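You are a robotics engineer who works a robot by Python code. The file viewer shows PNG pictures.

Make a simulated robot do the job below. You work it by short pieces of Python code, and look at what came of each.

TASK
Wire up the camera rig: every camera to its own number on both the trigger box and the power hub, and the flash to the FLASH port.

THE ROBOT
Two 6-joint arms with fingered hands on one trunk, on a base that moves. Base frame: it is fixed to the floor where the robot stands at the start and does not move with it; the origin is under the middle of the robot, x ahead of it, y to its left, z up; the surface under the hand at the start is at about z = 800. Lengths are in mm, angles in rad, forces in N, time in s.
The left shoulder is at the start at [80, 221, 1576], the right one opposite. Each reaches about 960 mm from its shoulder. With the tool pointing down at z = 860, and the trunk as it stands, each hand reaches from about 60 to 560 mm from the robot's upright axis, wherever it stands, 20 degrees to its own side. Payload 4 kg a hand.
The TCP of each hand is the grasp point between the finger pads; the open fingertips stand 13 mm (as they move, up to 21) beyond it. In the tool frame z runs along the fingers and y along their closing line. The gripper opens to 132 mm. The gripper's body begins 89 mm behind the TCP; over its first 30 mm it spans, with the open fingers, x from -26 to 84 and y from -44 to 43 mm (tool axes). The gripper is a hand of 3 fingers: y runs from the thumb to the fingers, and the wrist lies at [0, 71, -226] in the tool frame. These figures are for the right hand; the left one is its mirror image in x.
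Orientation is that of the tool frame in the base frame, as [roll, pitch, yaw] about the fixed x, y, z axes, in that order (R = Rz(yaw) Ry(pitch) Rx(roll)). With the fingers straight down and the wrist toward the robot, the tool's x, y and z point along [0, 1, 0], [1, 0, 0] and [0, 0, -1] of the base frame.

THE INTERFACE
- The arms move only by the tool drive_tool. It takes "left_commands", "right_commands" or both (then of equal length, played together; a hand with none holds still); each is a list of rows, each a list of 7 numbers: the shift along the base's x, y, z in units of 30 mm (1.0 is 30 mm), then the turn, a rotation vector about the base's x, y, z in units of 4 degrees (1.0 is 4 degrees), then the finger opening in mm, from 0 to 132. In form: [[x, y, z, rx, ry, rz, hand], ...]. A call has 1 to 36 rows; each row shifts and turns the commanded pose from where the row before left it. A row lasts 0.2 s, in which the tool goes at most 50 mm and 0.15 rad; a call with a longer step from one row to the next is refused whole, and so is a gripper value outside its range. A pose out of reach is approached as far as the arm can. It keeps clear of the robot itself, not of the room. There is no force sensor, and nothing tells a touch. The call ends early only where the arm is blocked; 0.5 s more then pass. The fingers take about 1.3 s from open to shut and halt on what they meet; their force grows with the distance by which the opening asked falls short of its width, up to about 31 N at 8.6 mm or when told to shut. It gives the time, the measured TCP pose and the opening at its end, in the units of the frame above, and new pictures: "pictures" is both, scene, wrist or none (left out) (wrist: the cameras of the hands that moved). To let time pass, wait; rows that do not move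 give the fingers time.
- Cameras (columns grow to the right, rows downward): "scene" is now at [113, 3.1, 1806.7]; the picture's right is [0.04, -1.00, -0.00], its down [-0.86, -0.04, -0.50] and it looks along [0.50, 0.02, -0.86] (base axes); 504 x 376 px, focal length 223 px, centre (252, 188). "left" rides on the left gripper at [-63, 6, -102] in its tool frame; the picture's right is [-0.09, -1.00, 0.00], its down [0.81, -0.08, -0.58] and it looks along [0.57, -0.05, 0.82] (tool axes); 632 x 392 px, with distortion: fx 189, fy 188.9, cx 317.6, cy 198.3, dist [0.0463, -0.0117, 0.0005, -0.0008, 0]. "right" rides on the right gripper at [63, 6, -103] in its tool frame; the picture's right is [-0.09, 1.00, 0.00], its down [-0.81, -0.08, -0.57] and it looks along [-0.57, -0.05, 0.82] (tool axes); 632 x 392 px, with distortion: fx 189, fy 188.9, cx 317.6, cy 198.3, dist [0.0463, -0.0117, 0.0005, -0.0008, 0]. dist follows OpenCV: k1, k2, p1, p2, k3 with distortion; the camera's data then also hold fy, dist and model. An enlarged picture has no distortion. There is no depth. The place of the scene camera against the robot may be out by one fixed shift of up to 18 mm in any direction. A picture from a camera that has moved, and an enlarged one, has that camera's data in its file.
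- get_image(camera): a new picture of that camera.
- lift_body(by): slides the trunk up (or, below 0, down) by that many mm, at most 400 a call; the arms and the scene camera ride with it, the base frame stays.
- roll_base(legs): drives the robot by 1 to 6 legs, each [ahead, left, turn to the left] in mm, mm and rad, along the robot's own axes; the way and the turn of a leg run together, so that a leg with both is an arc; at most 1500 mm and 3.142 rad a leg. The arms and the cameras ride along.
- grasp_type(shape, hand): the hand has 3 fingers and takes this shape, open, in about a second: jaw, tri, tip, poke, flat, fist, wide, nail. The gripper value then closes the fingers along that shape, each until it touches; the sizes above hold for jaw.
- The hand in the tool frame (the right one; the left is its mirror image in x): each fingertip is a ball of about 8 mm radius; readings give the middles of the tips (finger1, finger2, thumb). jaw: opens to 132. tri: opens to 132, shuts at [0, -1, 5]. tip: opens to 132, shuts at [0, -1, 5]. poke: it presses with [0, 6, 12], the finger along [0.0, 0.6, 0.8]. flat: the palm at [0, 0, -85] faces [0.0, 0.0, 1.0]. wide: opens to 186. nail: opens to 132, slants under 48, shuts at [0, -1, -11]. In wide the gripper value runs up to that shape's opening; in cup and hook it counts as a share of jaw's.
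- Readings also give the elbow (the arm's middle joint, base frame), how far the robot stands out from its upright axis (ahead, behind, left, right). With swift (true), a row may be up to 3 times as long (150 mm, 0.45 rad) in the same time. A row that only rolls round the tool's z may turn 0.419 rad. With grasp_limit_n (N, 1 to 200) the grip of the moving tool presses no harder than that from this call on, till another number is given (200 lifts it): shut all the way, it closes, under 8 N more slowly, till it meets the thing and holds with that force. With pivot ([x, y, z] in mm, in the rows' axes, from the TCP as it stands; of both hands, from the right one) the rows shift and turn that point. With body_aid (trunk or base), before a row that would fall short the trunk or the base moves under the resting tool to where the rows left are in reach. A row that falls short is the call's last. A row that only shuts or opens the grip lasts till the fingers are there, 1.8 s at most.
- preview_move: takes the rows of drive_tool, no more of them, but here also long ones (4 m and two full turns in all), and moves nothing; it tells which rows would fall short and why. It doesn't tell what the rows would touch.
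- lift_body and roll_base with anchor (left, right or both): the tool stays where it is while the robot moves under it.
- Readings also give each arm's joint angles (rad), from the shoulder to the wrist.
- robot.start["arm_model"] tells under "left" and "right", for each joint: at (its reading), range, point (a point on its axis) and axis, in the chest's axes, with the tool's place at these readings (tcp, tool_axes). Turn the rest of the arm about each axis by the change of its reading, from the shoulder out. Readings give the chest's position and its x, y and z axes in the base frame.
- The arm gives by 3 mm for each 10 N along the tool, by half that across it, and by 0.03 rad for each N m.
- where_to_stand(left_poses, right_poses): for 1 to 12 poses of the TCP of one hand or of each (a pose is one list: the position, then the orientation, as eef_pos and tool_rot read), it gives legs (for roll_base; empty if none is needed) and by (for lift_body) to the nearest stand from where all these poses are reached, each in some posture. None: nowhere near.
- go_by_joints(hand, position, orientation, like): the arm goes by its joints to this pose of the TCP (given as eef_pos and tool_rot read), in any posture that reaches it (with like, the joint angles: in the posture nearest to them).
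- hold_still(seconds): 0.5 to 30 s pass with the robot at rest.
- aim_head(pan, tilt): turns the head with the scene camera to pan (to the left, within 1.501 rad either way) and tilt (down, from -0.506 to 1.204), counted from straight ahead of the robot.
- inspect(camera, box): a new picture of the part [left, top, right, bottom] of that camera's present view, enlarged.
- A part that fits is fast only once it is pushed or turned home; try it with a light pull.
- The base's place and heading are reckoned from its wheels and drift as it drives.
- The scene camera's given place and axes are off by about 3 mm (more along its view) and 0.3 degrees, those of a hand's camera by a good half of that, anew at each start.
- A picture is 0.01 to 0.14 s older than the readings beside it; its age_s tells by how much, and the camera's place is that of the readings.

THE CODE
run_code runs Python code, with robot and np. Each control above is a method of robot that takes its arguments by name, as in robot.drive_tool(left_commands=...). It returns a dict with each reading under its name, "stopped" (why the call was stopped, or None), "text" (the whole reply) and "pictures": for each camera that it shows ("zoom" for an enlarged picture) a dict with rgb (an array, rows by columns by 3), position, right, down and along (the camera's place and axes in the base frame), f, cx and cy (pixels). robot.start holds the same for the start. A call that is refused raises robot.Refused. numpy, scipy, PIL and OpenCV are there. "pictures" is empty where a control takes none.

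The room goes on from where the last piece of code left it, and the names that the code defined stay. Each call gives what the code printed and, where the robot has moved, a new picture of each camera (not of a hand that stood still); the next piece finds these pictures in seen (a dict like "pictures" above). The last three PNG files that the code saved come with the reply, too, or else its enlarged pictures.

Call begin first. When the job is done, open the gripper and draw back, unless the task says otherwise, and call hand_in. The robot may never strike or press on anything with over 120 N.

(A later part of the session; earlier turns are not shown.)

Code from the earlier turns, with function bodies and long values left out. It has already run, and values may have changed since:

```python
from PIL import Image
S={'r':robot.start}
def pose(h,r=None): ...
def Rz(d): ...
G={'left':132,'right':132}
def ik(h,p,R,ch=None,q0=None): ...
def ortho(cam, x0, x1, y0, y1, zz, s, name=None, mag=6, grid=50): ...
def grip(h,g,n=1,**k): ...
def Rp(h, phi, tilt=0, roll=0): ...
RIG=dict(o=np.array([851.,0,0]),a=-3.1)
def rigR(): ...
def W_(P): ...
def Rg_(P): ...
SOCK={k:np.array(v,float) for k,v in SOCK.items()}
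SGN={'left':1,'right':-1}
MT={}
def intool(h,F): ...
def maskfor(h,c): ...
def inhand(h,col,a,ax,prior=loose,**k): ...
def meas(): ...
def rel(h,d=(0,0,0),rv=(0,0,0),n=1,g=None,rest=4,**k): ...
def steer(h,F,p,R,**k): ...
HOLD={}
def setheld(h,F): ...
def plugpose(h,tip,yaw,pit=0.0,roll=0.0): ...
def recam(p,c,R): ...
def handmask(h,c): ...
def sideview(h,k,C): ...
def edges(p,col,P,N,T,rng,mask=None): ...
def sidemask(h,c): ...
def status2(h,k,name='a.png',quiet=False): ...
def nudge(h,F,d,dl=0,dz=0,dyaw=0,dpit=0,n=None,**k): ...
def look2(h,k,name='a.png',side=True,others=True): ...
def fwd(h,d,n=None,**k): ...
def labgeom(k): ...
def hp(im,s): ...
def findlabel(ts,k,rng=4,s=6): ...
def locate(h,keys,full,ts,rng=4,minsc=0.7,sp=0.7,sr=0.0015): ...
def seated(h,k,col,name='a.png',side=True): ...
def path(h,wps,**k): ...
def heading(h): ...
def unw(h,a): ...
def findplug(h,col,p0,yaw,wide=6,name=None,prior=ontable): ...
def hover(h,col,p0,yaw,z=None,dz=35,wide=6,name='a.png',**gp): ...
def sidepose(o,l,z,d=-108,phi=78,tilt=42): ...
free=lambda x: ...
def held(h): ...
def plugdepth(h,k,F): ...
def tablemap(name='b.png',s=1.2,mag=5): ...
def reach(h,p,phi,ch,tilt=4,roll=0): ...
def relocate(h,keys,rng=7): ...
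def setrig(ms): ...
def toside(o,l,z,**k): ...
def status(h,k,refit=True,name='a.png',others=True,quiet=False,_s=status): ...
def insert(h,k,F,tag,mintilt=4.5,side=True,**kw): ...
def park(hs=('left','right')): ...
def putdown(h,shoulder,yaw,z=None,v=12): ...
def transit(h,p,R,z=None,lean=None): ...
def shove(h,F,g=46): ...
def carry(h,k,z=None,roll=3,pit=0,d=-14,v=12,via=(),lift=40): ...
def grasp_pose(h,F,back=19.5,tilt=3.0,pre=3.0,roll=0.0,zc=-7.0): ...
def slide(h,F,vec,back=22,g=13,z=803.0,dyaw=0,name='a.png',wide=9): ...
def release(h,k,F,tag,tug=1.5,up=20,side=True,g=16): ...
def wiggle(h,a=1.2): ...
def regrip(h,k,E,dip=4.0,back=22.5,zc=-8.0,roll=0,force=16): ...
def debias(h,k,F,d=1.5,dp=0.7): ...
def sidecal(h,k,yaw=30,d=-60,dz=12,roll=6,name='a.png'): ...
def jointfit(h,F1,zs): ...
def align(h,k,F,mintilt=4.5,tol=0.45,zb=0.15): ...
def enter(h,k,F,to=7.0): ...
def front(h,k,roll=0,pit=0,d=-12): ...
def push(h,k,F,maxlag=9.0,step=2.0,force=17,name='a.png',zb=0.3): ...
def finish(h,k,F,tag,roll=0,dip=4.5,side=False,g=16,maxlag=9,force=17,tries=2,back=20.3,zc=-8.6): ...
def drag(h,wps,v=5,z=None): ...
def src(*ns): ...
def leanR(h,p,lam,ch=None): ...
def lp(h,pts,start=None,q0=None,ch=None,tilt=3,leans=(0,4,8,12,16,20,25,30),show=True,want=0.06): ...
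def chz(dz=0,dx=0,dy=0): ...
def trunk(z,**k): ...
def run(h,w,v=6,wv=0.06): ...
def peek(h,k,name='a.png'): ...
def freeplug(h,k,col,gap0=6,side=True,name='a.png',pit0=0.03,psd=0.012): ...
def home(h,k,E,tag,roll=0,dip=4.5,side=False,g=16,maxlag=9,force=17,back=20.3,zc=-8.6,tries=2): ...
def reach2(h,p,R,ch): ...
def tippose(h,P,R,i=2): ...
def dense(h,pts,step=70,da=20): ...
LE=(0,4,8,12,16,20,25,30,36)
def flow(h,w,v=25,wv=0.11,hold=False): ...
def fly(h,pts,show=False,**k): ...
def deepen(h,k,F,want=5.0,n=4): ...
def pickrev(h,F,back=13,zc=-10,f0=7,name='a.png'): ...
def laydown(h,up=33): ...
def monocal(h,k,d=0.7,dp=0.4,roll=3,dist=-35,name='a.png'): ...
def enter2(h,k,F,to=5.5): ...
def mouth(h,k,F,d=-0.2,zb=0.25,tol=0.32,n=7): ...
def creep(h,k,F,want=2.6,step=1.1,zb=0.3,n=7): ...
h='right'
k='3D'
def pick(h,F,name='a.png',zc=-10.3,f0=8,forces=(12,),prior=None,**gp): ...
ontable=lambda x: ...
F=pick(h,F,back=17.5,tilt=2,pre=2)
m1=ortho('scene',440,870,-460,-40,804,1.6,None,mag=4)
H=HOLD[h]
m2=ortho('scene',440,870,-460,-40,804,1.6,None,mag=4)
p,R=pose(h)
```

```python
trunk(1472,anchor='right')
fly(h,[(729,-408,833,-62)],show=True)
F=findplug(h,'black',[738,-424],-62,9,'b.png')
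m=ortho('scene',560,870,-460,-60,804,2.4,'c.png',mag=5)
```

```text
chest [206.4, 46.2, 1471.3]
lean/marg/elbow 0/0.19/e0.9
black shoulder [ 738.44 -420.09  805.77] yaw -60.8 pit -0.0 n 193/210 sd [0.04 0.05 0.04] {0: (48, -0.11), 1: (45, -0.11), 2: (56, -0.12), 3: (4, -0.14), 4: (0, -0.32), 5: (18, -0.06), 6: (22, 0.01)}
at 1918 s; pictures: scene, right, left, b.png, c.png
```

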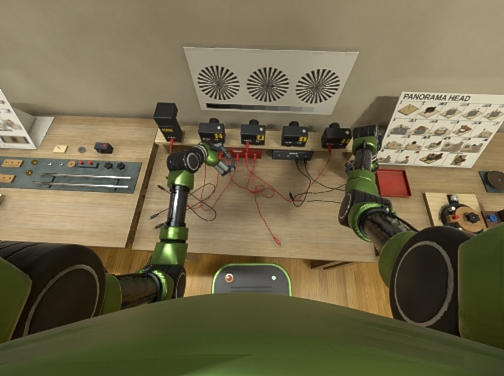

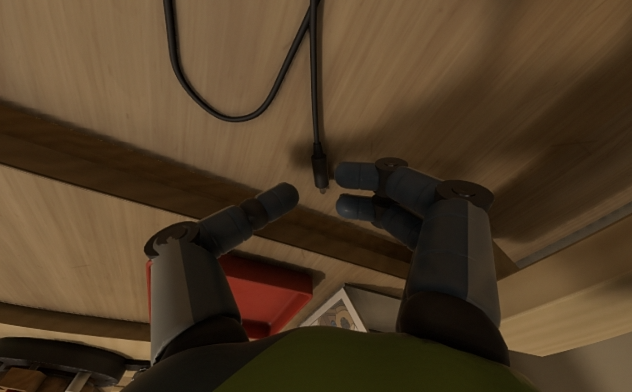

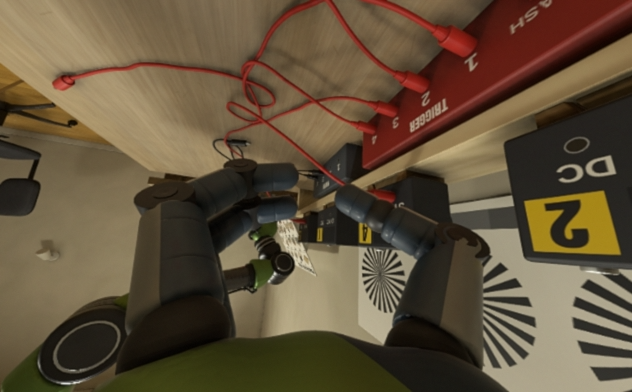

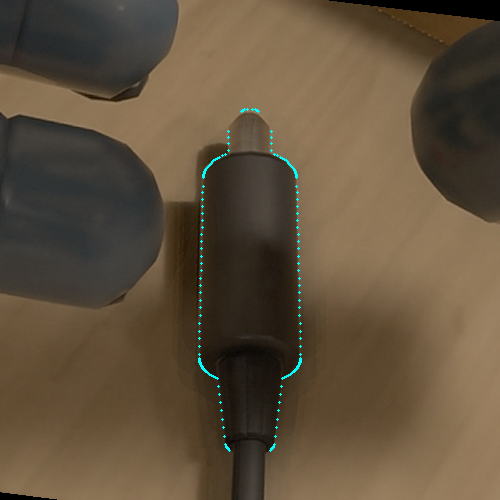

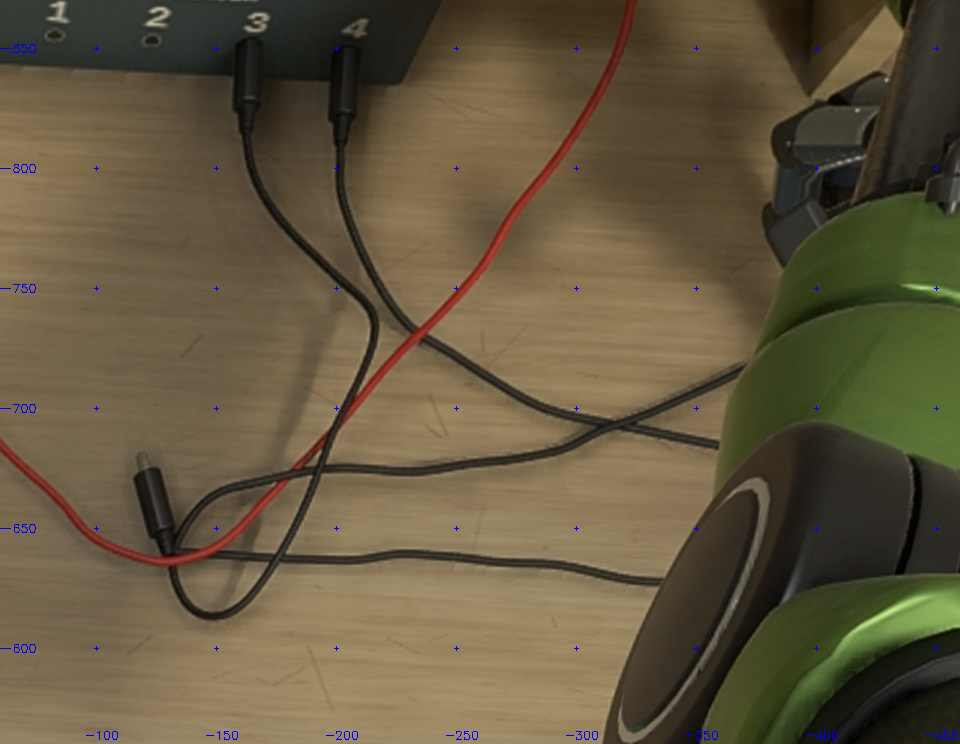

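```python
F=pick(h,F,back=15.7,tilt=1.5,pre=1)
path('left',[(pose('left')[0]+[0,0,50],pose('left')[1])]); toside('left',SOCK[k][1]+300,965,phi=80)
fly(h,[(742,-438,812,-64)],v=5,hold=True,show=True)
fly(h,[(738,-385,850,-55),(740,-350,895,-38),(755,-335,925,-15)],v=8,wv=0.06,hold=True,show=True)
H=HOLD[h]; Fb=inhand(h,'black',H['a'],H['axt'],name='b.png')
```

```text
above [-16.12   0.17  -1.85] [ 737.66 -421.08  805.78] 169
down [-14.58  -0.61  -8.17] 136 zmid -8.5
gaps [8.9, 8.6, 7.5]
  in tool [-16.42  -3.23  -6.7 ] yaw -7.3 dip -3.8 tip [-25.33  -4.37  -7.29] n 110 | world [ 735.79 -422.88  812.87] -66.8 5.2
  zmid -5.6
lean/marg/elbow 0/0.29/e0.5
gaps [7.5] 7.0 [ 742.  -436.6  813.3]
lean/marg/elbow 0/0.16/e1.0 0/0.14/e1.3 0/0.21/e1.4 0/0.28/e1.5
gaps [7.5] 7.4 [ 755.8 -334.   923.4]
  in tool [-14.86  -3.28  -8.01] yaw -8.3 dip 0.5 tip [-23.77  -4.58  -7.92] n 106 | world [ 768.11 -341.41  932.58] -23.3 2.4
at 1944 s; pictures: scene, right, left, a.png, b.png
```

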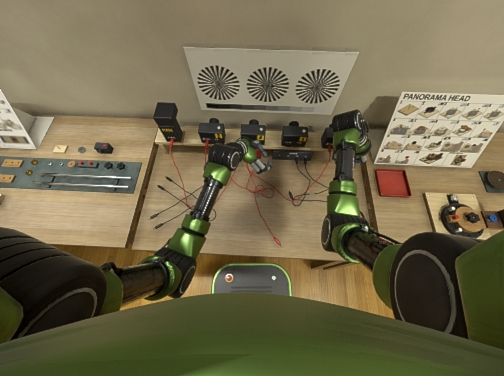

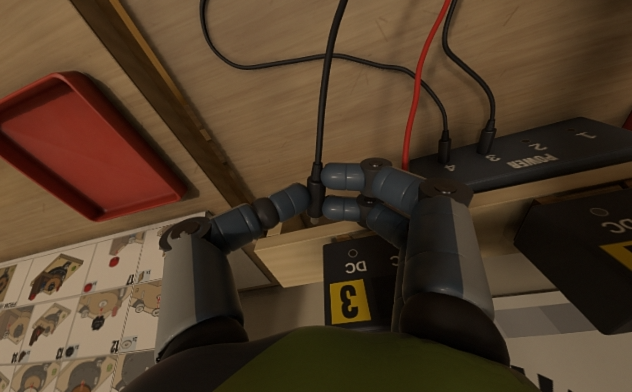

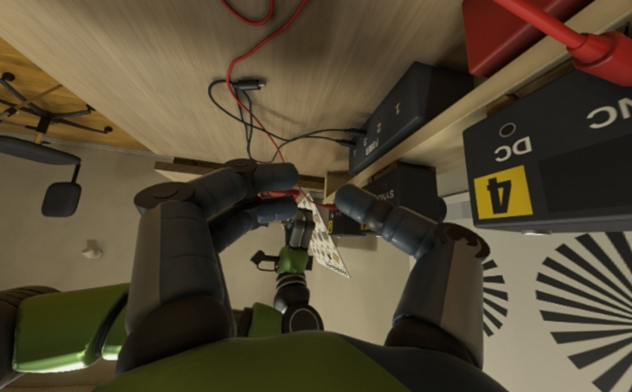

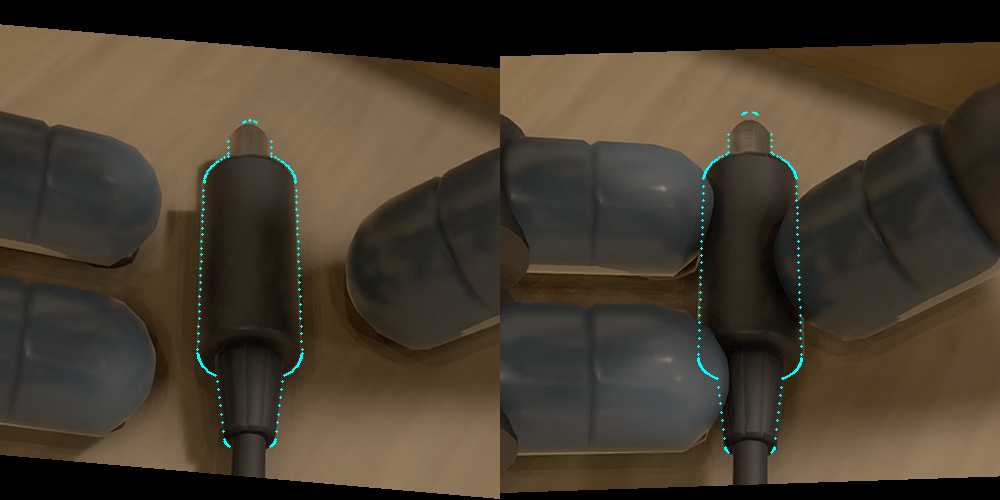

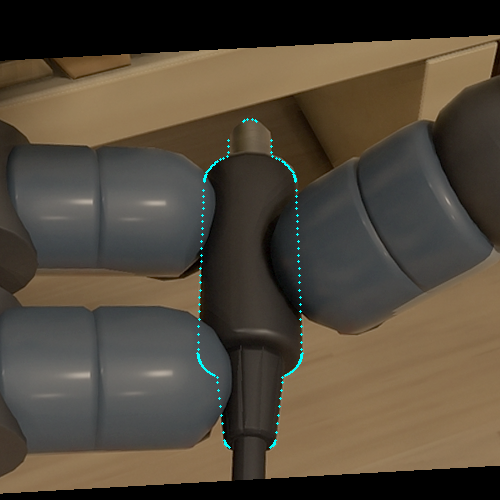

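```python
setheld(h,Fb); F=sidecal(h,k,yaw=18,d=-55,dz=10,roll=14)
```

```text
in tool [-15.03  -3.46  -7.88] yaw -8.8 dip -0.3 tip [-23.92  -4.83  -7.93] n 105 | world [ 770.09 -312.97  936.83] 13.9 1.3
  depth corr [ 2.33  2.79 -0.38]
3D tip(d,l,z) [-53.24  16.26   9.65] yaw 17.3 pit 2.4 n 106 side 122 | mono [-54.6   15.35  11.25] 1.3 | slip [-1.53 -0.19  1.86] rings 3D 3d 3s 1
hold [-16.56  -3.65  -6.01] dip -1.5
at 1948 s; pictures: scene, right, a.png
```

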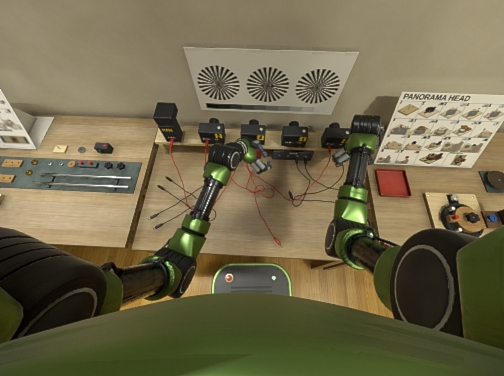

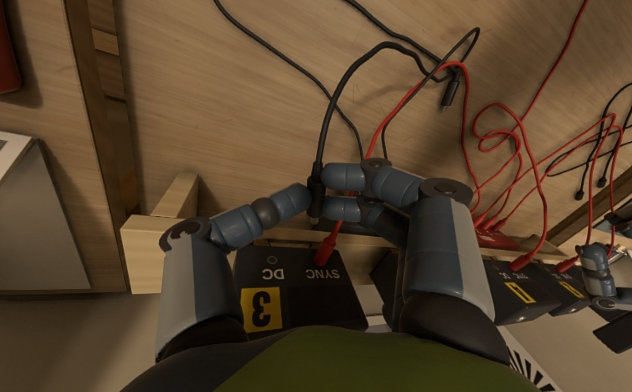

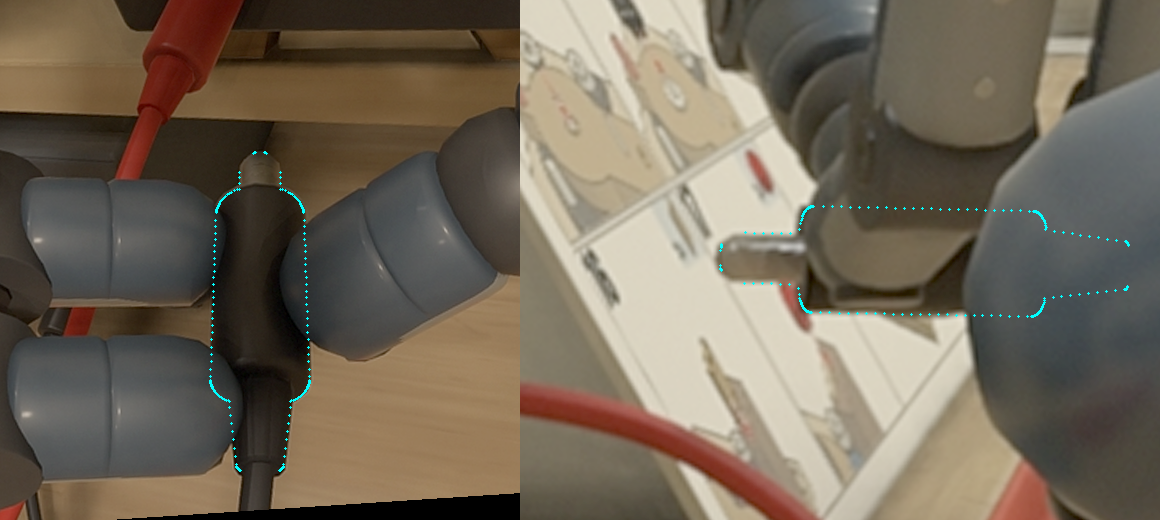

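```python
rel('left',rigR()@[-22,0,0],n=2,g=60,rest=5)
F=status2(h,k); print(sideview(h,k,F['p'])[1:],F['a'],np.degrees(np.arcsin(F['axt'][2])),S['r'][h+'_finger_gap'])
```

```text
depth corr [0.76 0.84 0.17]
3D tip(d,l,z) [-53.94  15.99  10.37] yaw 17.9 pit 1.5 n 108 side 140 | mono [-54.38  15.69  10.9 ] 1.2 | slip [ 0.65  0.11 -0.74] rings 3D 3d 3s 4
(['1S', 'P2', 'P1', '3d'], array([ 1.94,  1.88, -1.45, -0.  , -0.  , -0.  ])) [-15.91  -3.54  -6.75] -0.5188468998058123 7.5
at 1949 s; pictures: scene, left, a.png
```

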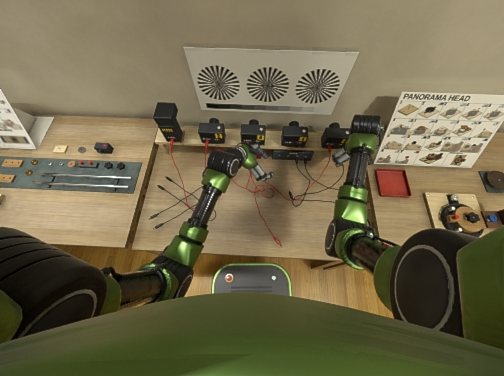

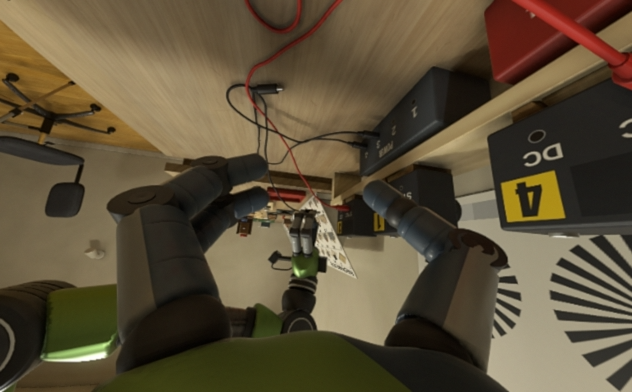

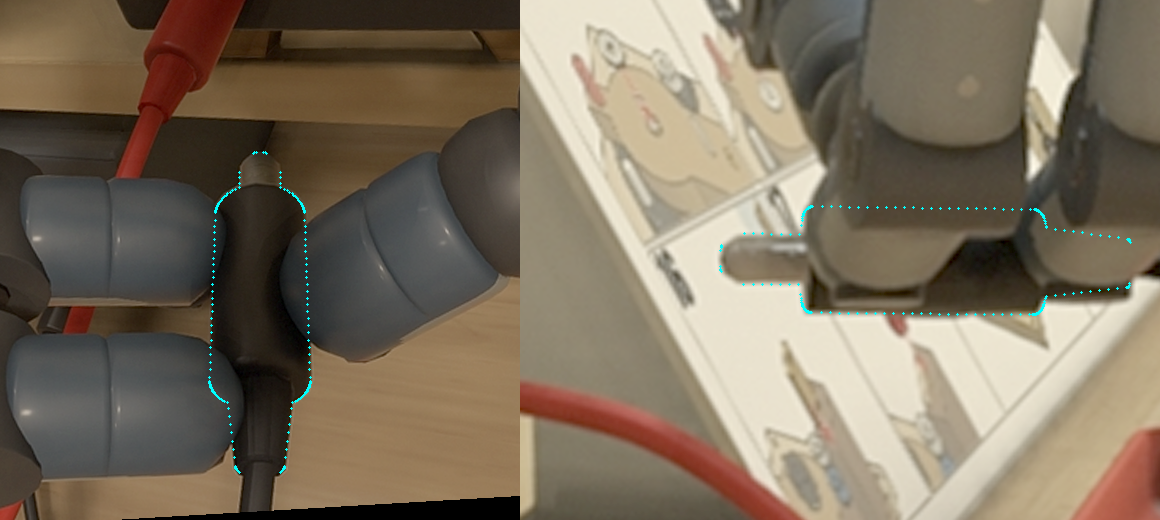

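```python
setheld(h,F); F=front(h,k,roll=14); F=align(h,k,F,mintilt=-1); grip(h,0,2,grasp_limit_n=14); F=mouth(h,k,F,n=5); F=creep(h,k,F)
```

```text
3D [-11.53  -0.57  -1.71] y-0.1 p-0.1 9
dip -0.5, plug pitch 0.0
3D [-0.88  0.38 -0.05] y-0.1 p-0.1 10
3D [-0.68 -0.31 -0.12] y-0.1 p-0.2 8
3D [ 0.17 -0.56  0.14] y-0.1 p-0.1 10
3D [ 0.13 -0.57  0.16] y-0.1 p-0.1 10
3D [-0.88 -0.32 -0.06] y-0.1 p-0.1 4
hand [-0.89 -0.32 -0.06] plug depth -1.1 yaw 0.8 pit -0.3 n 103 grip 6.4
hand [0.07 0.14 0.81] plug depth 0.2 yaw 0.4 pit -0.4 n 92 grip 6.4
hand [ 1.86 -0.19  0.59] plug depth 1.7 yaw 0.8 pit -0.4 n 100 grip 6.4
hand [1.99 0.11 0.79] plug depth 2.1 yaw -0.0 pit 0.2 n 88 grip 6.4
hand [2.51 0.28 1.12] plug depth 2.3 yaw -0.5 pit -0.5 n 86 grip 6.4
hand [ 3.34 -0.    0.98] plug depth 3.4 yaw -0.0 pit 0.3 n 82 grip 6.4
at 1964 s; pictures: scene, right, a.png
```

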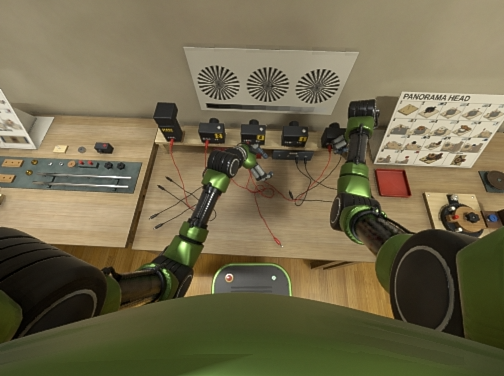

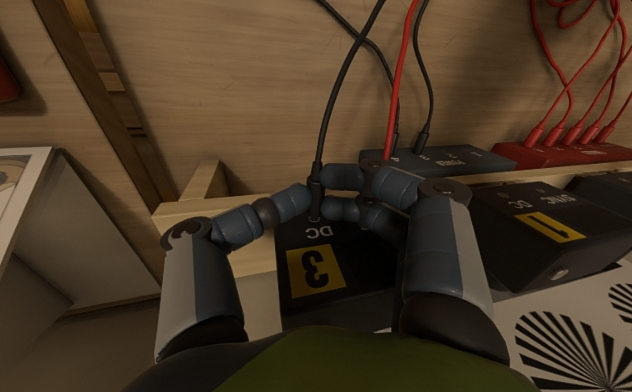

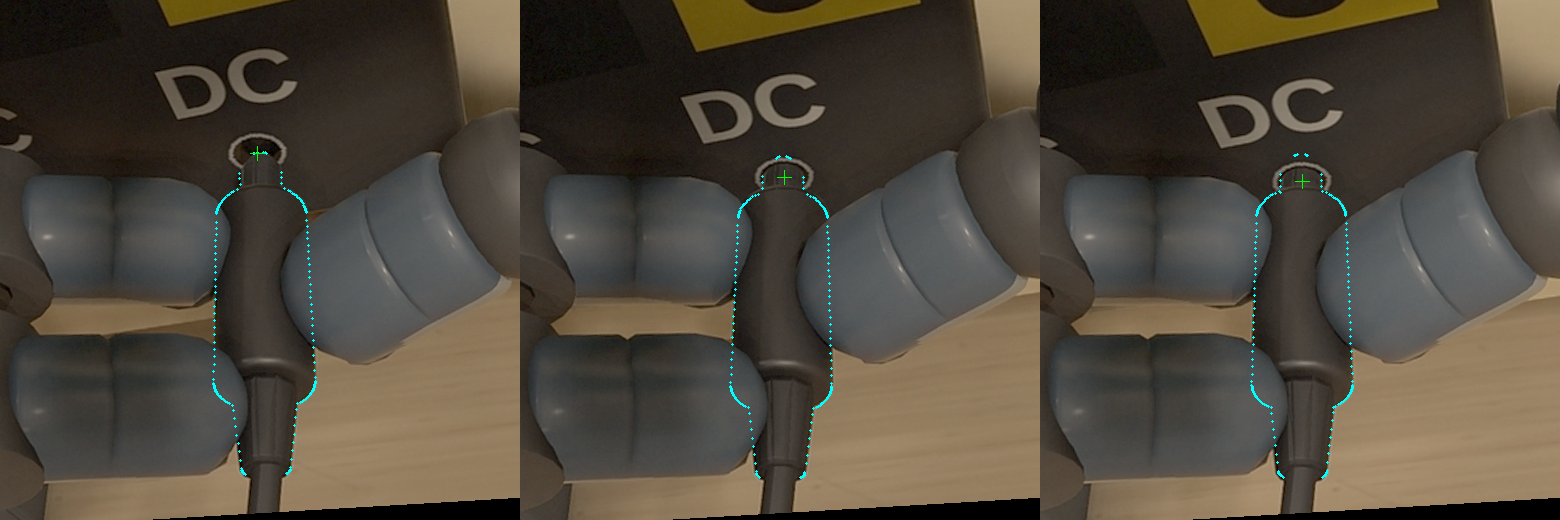

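```python
F=deepen(h,k,F,5.0,n=3); E=finish(h,k,F,'R2',roll=14,dip=3,side=True)
```

```text
hand [3.73 0.1  0.34] plug depth 3.4 yaw -0.0 pit 0.4 n 79 grip 6.5
hand [4.26 0.42 0.35] plug depth 3.8 yaw -0.6 pit 0.4 n 77 grip 6.5
hand [ 5.24  0.49 -0.29] plug depth 4.4 yaw -0.5 pit 0.3 n 91 grip 6.5
plug [-5.32 -0.01  0.95] yaw -1.4 pit 1.5 n 245
hold [-20.41  -1.5   -8.11] gap 5.6
3D [ 3.71 -0.23  0.51] y0.0 p0.1 9
cmd 5.7 hand [ 3.84 -0.12  0.34] gap 5.2 yaw 0.4 n 51 grip 5.1
cmd 7.7 hand [ 4.03  0.14 -0.12] gap 5.6 yaw 0.0 n 58 grip 5.1
cmd 9.7 hand [ 4.41  0.18 -0.63] gap 5.8 yaw 0.1 n 51 grip 5.0
cmd 11.7 hand [ 5.59 -0.19  0.12] gap 5.7 yaw 0.1 n 49 grip 5.5
cmd 13.7 hand [ 7.   -0.29  0.85] gap 5.7 yaw -0.4 n 57 grip 5.5
slipping
plug [-4.8   0.19 -0.18] yaw -1.7 pit 3.1 n 178
hold [-20.66  -1.55  -7.72] gap 5.3
3D [ 4.01 -0.32 -0.31] y-0.2 p0.3 9
cmd 6.0 hand [ 4.29 -0.29 -0.07] gap 4.8 yaw 0.7 n 56 grip 5.3
cmd 8.0 hand [ 4.59 -0.52 -0.18] gap 4.7 yaw 1.0 n 66 grip 5.3
cmd 10.0 hand [ 5.35 -0.56 -0.1 ] gap 4.3 yaw 1.1 n 59 grip 5.4
cmd 12.0 hand [ 8.93 -0.38  1.04] gap 0.3 yaw 0.6 n 47 grip 5.4
cmd 14.0 hand [ 9.89 -0.48  0.42] gap -0.6 yaw 0.1 n 62 grip 5.6
home
after light pull, hand [ 8.93 -0.33  0.94]
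3D shoulder [-0.31 -0.28  0.08] yaw -0.6 pit -1.3 n 100 3d
at 2012 s; pictures: scene, right, a.png
```

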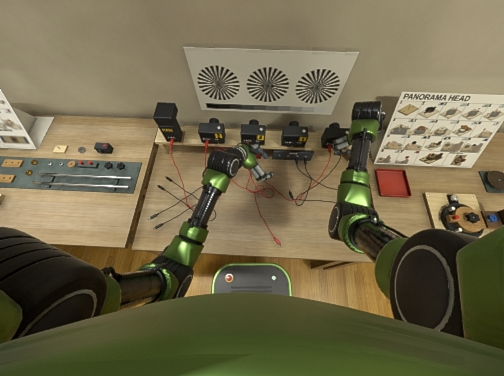

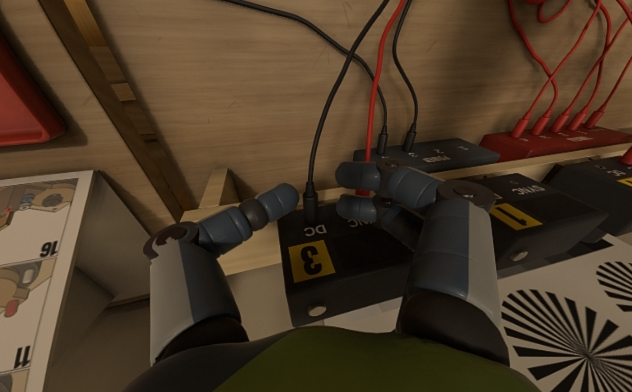

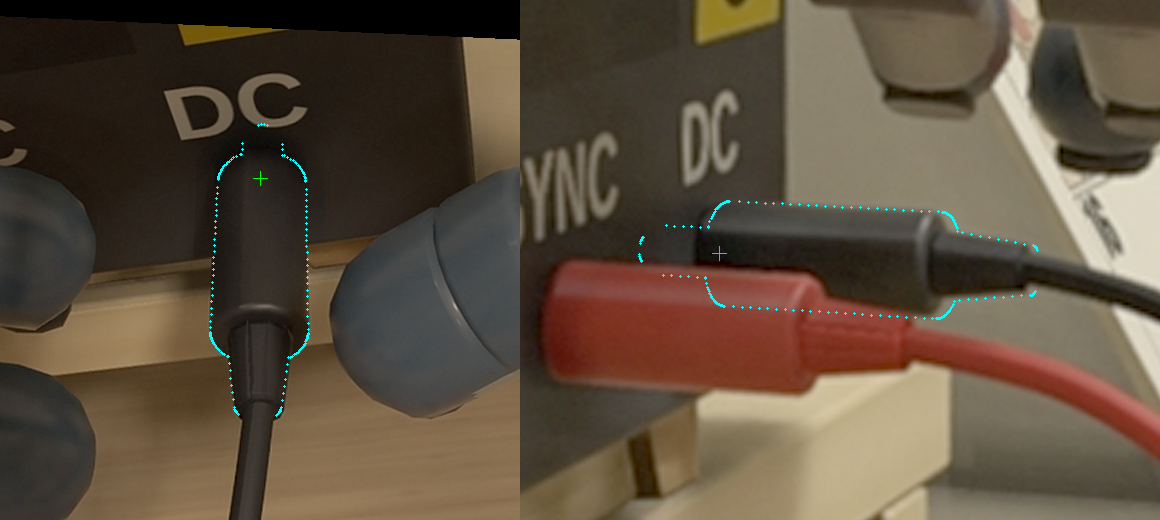

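```python
park(('right',)); grip('left',22,3); park(('left',))
def findside(o,k,dl=370,d=-145,z=None,dT=-55,ch=None,verbose=True):
    """hand pose that puts camera o beside socket k with the spot before it in a clear part of the picture"""
    sg=SGN[o]; T=W_(SOCK[k]+[dT,0,8]); z=z or (1000 if SOCK[k][2]>900 else 945); best=None
    C=W_([d,SOCK[k][1]+sg*dl,z]); q0=np.array([0.,0.05,0,1.55,0.55,-0.75,-2.7])
    for phi in range(35,100,5):
        for tilt in (15,22,30,36,42,50):
            R=Rp(o,-sg*phi+RIG['a'],tilt); p=C-R@MT[o][0]; Rc=R@MT[o][1]; v=Rc.T@(T-C)
            u=189*v[0]/v[2]; w=198+189*v[1]/v[2]
            if not((abs(u)<30 and 120<w<270) or (abs(u)<170 and 45<w<135)): continue
            pts=np.array([[x,y,zz] for x in(-28,28) for y,zz in((-65,-10),(65,-10),(-80,-60),(80,-60),(-45,-138),(45,-138),(0,0))]); P=np.array([Rg_(p+R@a) for a in pts])
            if P[:,0].max()>-45 or P[:,2].min()<(935 if SOCK[k][2]>900 else 880): continue
            q,e,m=ik(o,p,R,ch,q0)
            if e>1 or abs(q[5])<0.35 or q[3]<0.4: continue
            sc=min(m,0.15)-0.0004*abs(u)-0.0002*abs(w-190)
            if best is None or sc>best[0]: best=(sc,p,R,phi,tilt,round(m,2),round(u),round(w))
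    if verbose: print(o,k,best and (best[1],best[3:]))
    return best and best[1:3]
for o,kk in (('right','4D'),('right','2D'),('left','P2'),('left','P1'),('left','1S'),('left','1D'),('left','4D')):
    for dl in (330,400): findside(o,kk,dl)
m=ortho('scene',420,880,-440,250,804,1.9,'b.png',mag=6)
```

```text
right 4D (array([ 712.05, -190.25,  981.19]), (85, 50, np.float64(-0.2), -25, 180))
right 4D (array([ 707.55, -260.11,  981.19]), (85, 50, np.float64(-0.3), -16, 186))
right 2D (array([722.98, -20.6 , 981.19]), (85, 50, np.float64(0.16), -25, 180))
right 2D (array([717.26, -98.42, 952.08]), (85, 36, np.float64(0.04), -13, 232))
left P2 (array([729.66,  97.69, 897.75]), (85, 36, np.float64(0.04), 22, 201))
left P2 (array([734.16, 167.55, 897.75]), (85, 36, np.float64(-0.16), 13, 210))
left P1 (array([732.23, 137.61, 897.75]), (85, 36, np.float64(-0.08), 22, 201))
left P1 (array([736.73, 207.47, 897.75]), (85, 36, np.float64(-0.25), 13, 210))
left 1S (array([730.43, 109.67, 952.75]), (85, 36, np.float64(0.1), 21, 226))
left 1S (array([734.93, 179.52, 952.75]), (85, 36, np.float64(-0.08), 12, 232))
left 1D (array([727.7 ,  61.5 , 964.81]), (85, 42, np.float64(0.19), 22, 206))
left 1D (array([732.1 , 135.61, 952.75]), (85, 36, np.float64(0.03), 12, 232))
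left 4D (array([738.71, 227.47, 981.45]), (85, 50, np.float64(-0.2), 24, 180))
left 4D (array([743.21, 297.32, 981.45]), (85, 50, np.float64(-0.3), 16, 186))
at 2026 s; pictures: scene, right, left, b.png
```

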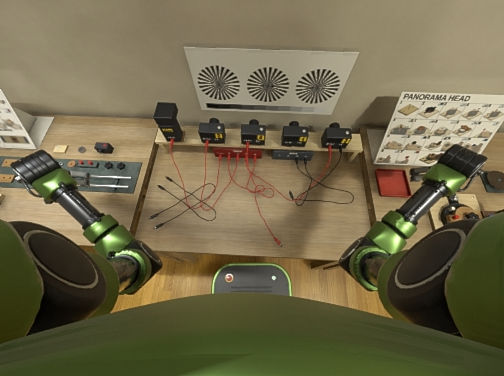

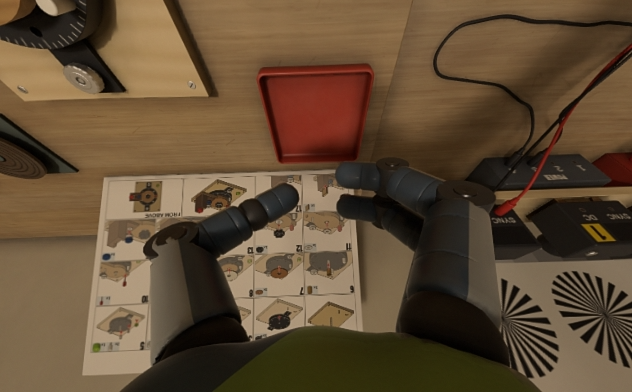

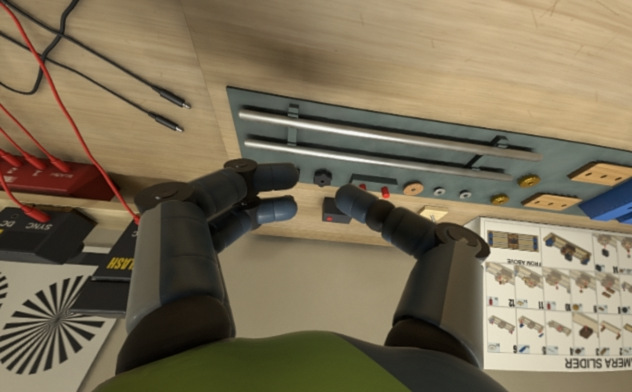

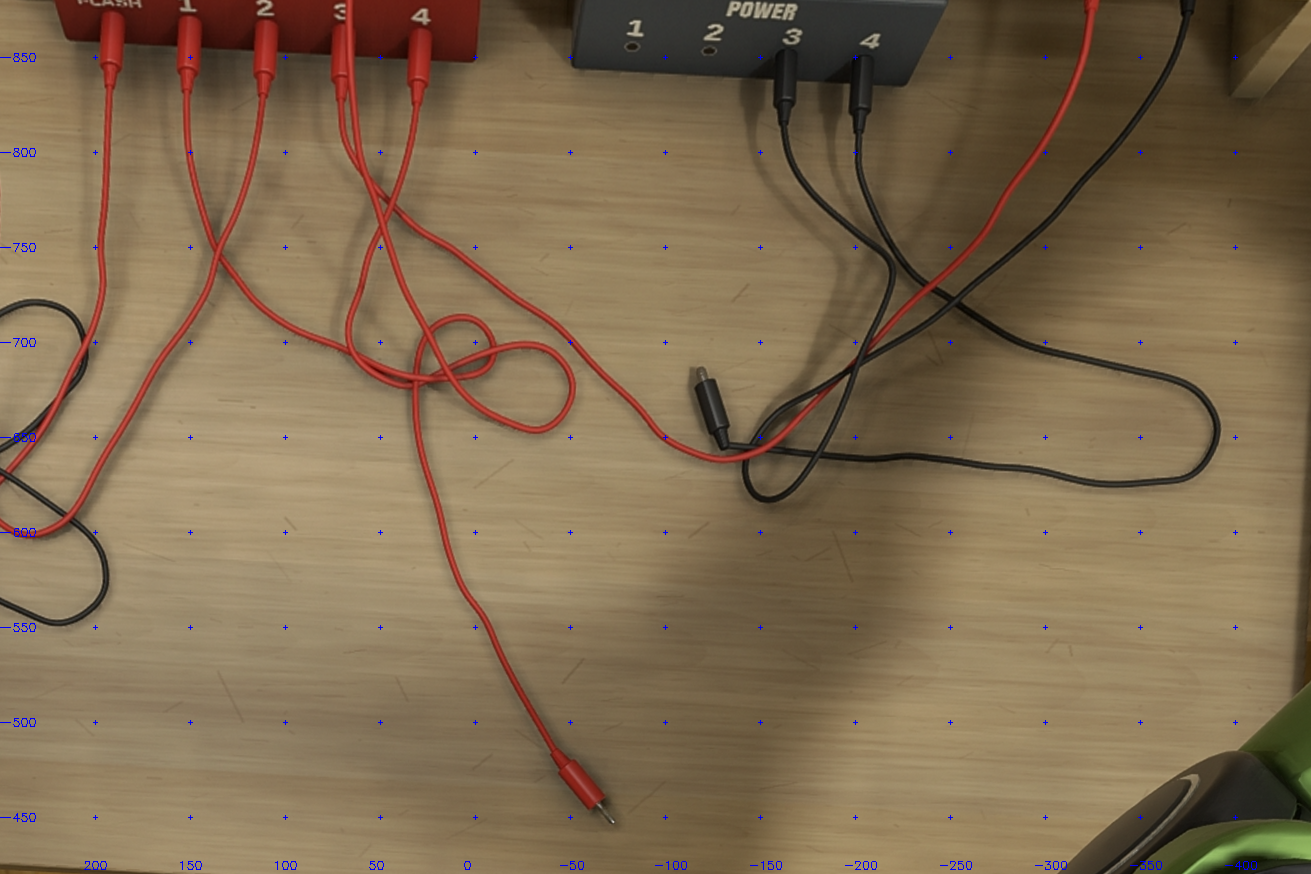

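```python
h='right'; G[h]=18; trunk(1500)
fly(h,[(640,-330,1000,10),(650,-130,960,18),(665,-126,838,18)],show=True)
F=findplug(h,'black',[679,-125],20,9,'a.png')
m=ortho(h,610,720,-190,-60,804,7,'b.png',mag=4,grid=10)
```

```text
chest [204.9, 47.8, 1495.8]
lean/marg/elbow 0/0.50/e1.8 0/0.47/e1.9 0/0.44/e2.0 0/0.40/e2.0 0/0.36/e2.0 0/0.30/e2.0 0/0.25/e1.9 0/0.33/e1.7 0/0.47/e1.5
black shoulder [ 678.3  -128.11  805.79] yaw 17.3 pit -0.0 n 183/220 sd [0.04 0.02 0.04] {0: (48, -0.01), 1: (52, -0.02), 2: (58, -0.04), 3: (6, 0.02), 4: (0, -0.25), 5: (16, -0.11), 6: (3, 0.25)}
at 2035 s; pictures: scene, right, left, a.png, b.png
```

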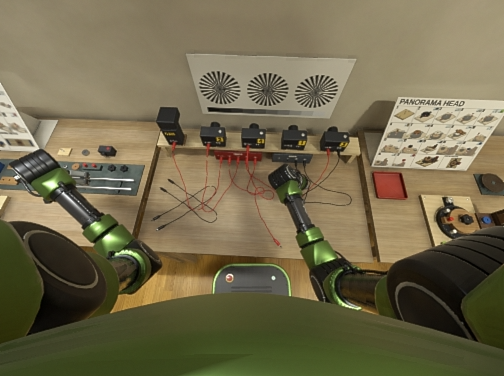

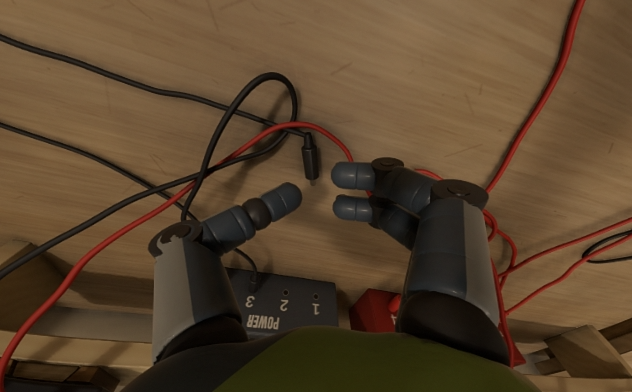

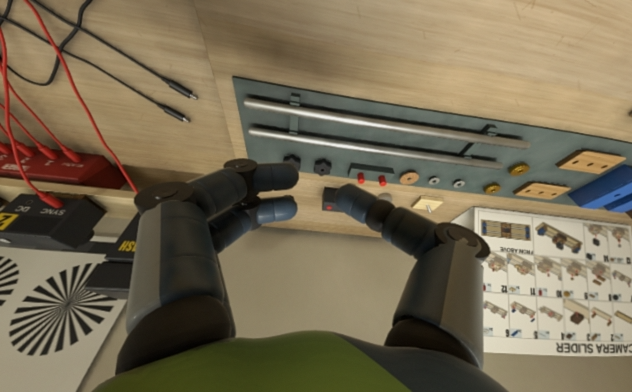

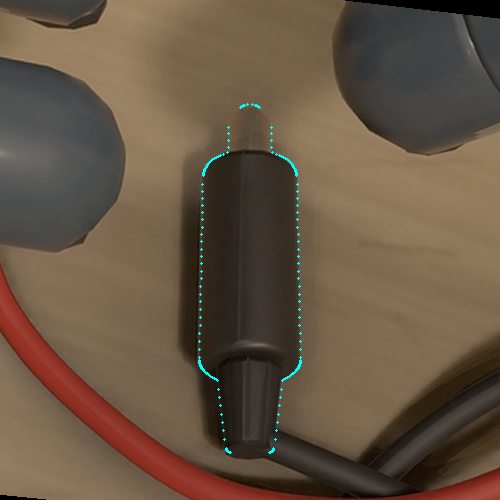

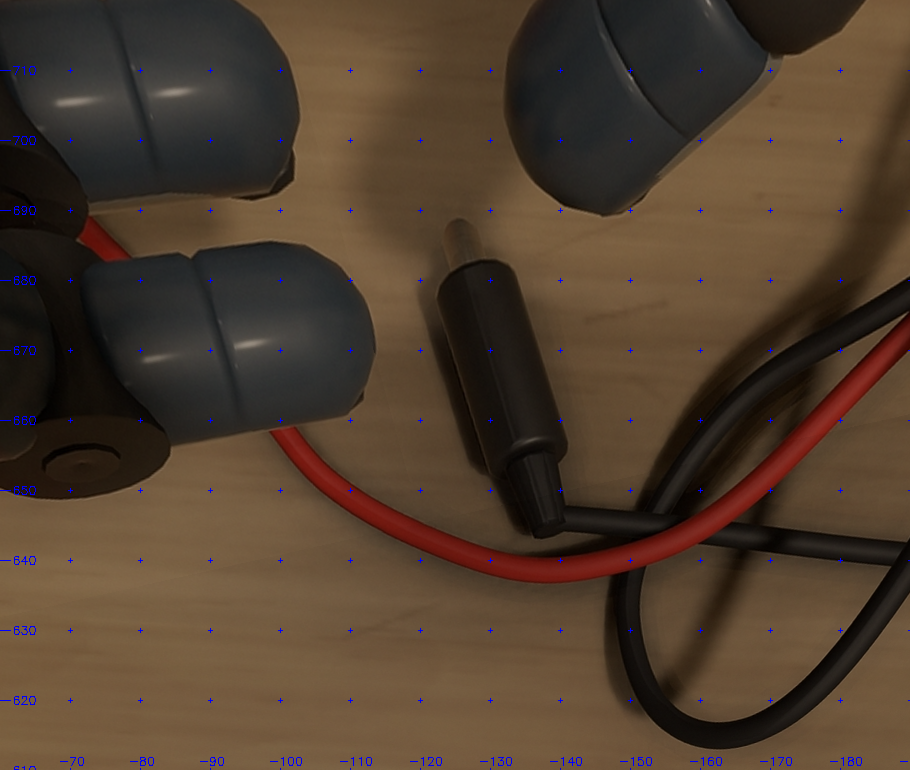

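```python
F=pick(h,F,back=12,tilt=-6,pre=0,zc=-9.5,forces=(9,))
fly(h,[(695,-118,808,25,-6),(722,-100,807,40,-6)],v=4,hold=True)
p,R=pose(h); rel(h,[0,0,801-p[2]],n=2); grip(h,14,3); grip(h,20,2); rel(h,[0,0,30],n=3)
m=ortho(h,620,800,-190,-20,804,5,'b.png',mag=3,grid=10)
```

```text
above [-12.24   0.71  -2.88] [ 678.1  -128.92  805.78] 170
down [-11.69  -0.45  -8.12] 172 zmid -6.9
gaps [8.3, 7.9, 7.6]
  in tool [-11.94  -1.08  -7.61] yaw 0.0 dip -5.8 tip [-20.9   -1.08  -8.52] n 130 | world [ 677.77 -128.67  814.41] 16.8 -0.1
  zmid -6.4
gaps [7.6] 7.4 [ 722.7 -100.8  807.7]
at 2056 s; pictures: scene, right, a.png, b.png
```

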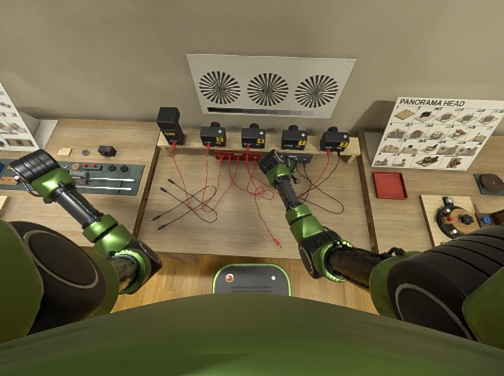

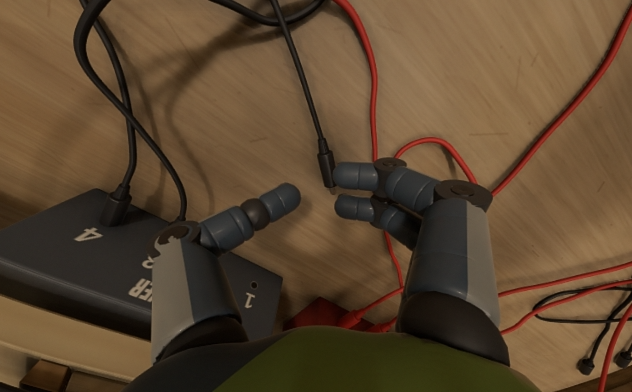

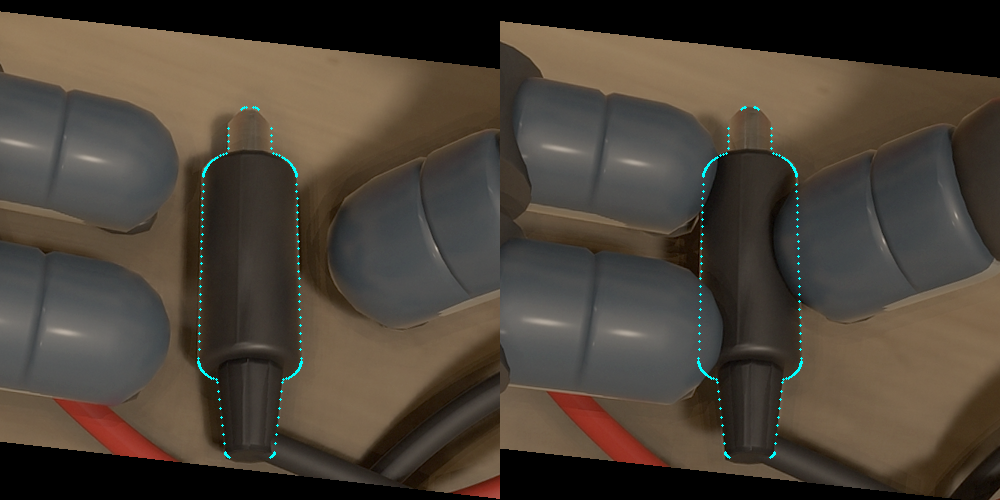

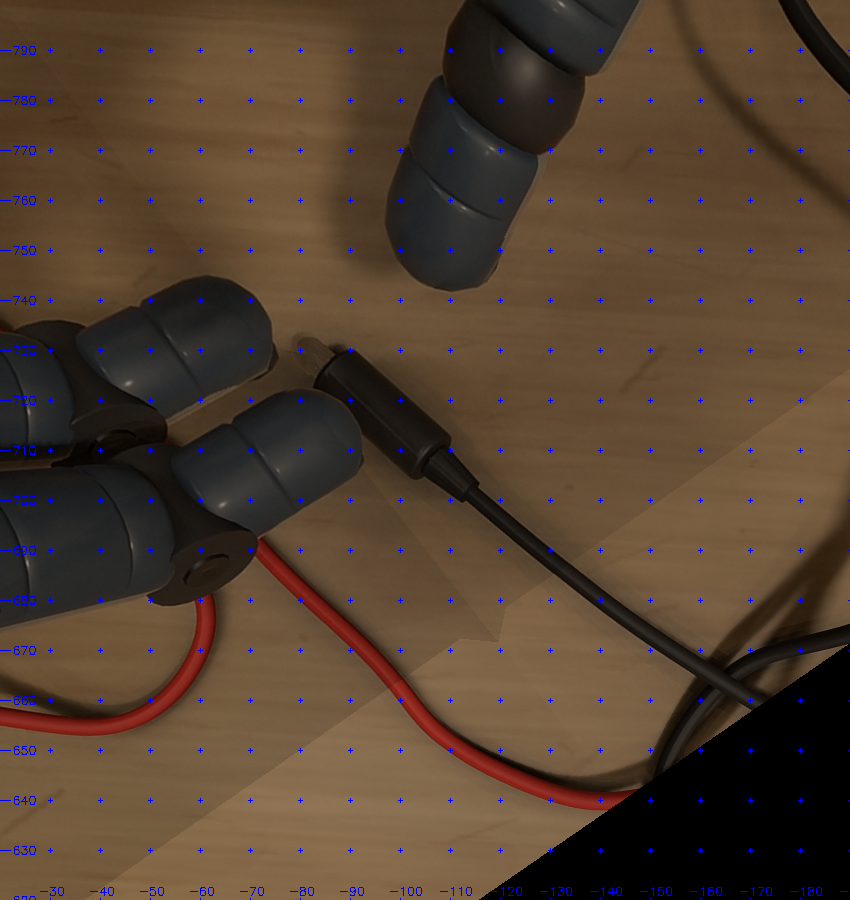

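```python
fly(h,[(716,-97,835,48)])
F=findplug(h,'black',[725,-87],48,6,'a.png')
F=pick(h,F,back=13.5,tilt=1.5,pre=0.5)
pts=[(705,-78,819,66),(655,-55,823,80),(610,15,819,88),(575,95,815,98),(550,160,812,105)]
lp(h,dense(h,pts),leans=LE)
fly(h,pts[:3],v=5,hold=True)
m=ortho('scene',480,880,-440,200,804,1.8,'b.png',mag=4)
```

```text
black shoulder [722.29 -82.67 805.79] yaw 48.0 pit -0.0 n 205/214 sd [0.03 0.03 0.04] {0: (48, -0.01), 1: (50, -0.0), 2: (56, -0.04), 3: (5, -0.08), 4: (4, -0.21), 5: (18, 0.07), 6: (24, 0.08)}
above [-13.52  -0.77  -2.79] [721.85 -83.7  805.78] 191
down [-12.08   0.18  -7.55] 183 zmid -7.9
gaps [8.8, 8.3, 8.2]
  in tool [-11.58  -0.47  -8.08] yaw -0.0 dip 2.8 tip [-20.56  -0.47  -7.64] n 101 | world [721.72 -85.35 816.9 ] 48.6 -1.1
  zmid -8.6
lean/marg/elbow 0/0.81/e1.4 0/0.59/e1.6 0/0.65/e1.6 0/0.70/e1.6 0/0.74/e1.6 0/0.76/e1.5 0/0.80/e1.4
gaps [8.2] 8.2 [609.1  15.  818.9]
at 2080 s; pictures: scene, right, a.png, b.png
```

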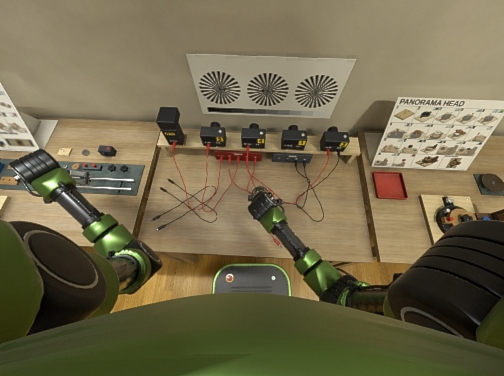

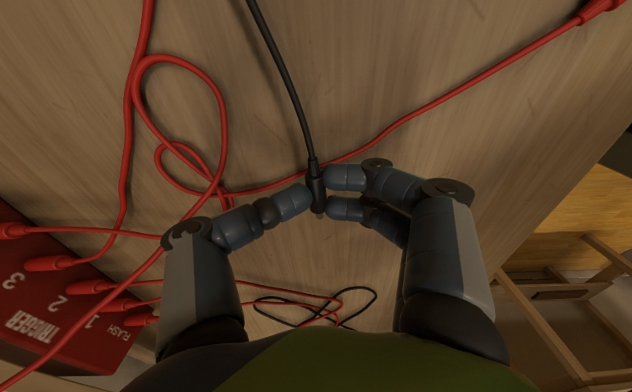

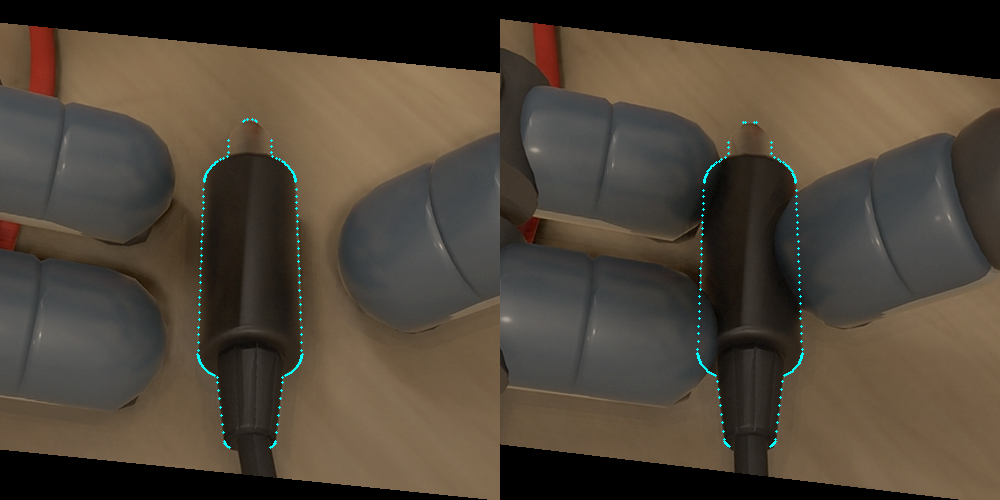

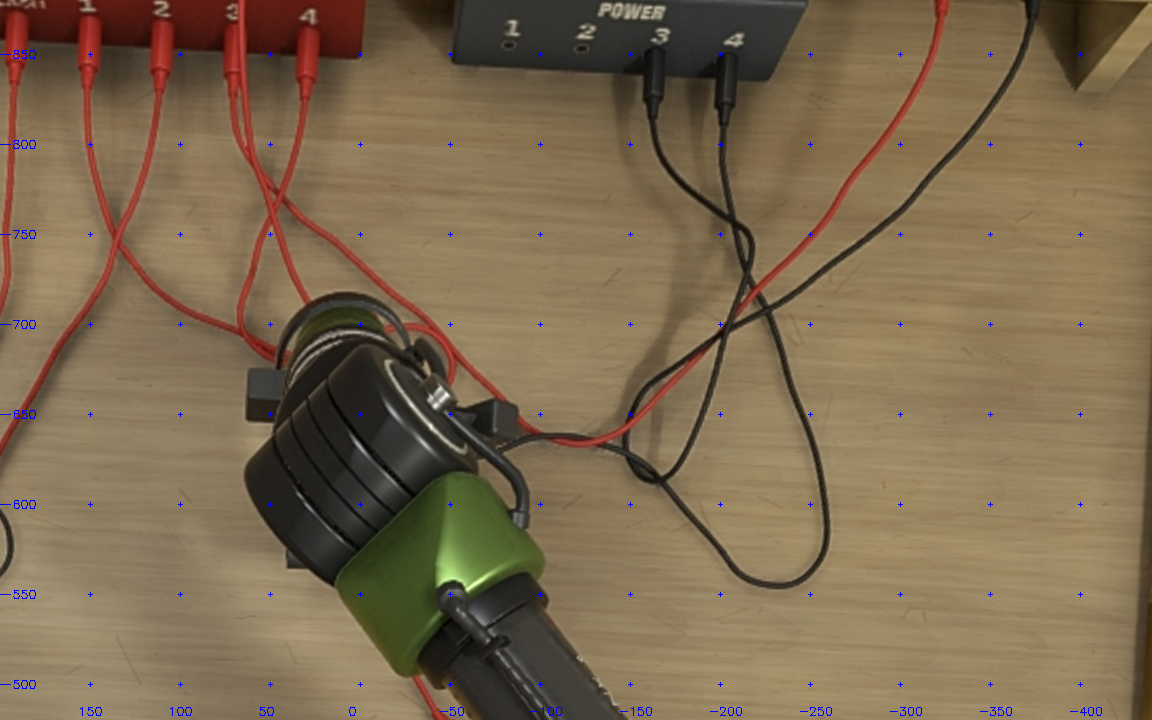

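```python
fly(h,[(585,85,815,96),(560,140,812,103),(548,172,811,105)],v=5,hold=True)
fly(h,[(560,130,811,90),(575,105,810,75)],v=6,hold=True)
laydown(h)
F=findplug(h,'black',[578,117],75,12,'a.png'); FR1=F
fly(h,[(560,-50,900,40),(560,-300,980,0)]); park(('right',))
m=tablemap('b.png',1.45,mag=6)
```

```text
gaps [6.9] 6.8 [548.5 173.  811.1]
path bad {'q': array([-0.99, -0.26,  0.  ,  1.46, -1.36, -0.77, -7.1 ]), 'marg': np.float64(-4.14), 'err': np.float64(0.0), 'minw': np.float64(0.63)}
Traceback (most recent call last):
  File "code219", line 2, in <module>
    fly(h,[(560,130,811,90),(575,105,810,75)],v=6,hold=True)
    ~~~^^^^^^^^^^^^^^^^^^^^^^^^^^^^^^^^^^^^^^^^^^^^^^^^^^^^^
  File "code161", line 25, in fly
    w=lp(h,dense(h,pts),leans=LE,show=show); flow(h,w,**k); return w
                                             ~~~~^^^^^^^^^
  File "code161", line 11, in flow
    if c['err']>1 or c['marg']<0.02: print('path bad',c); raise Short()
                                                          ^^^^^^^^^^^^^
Short
at 2089 s; pictures: scene, right
```

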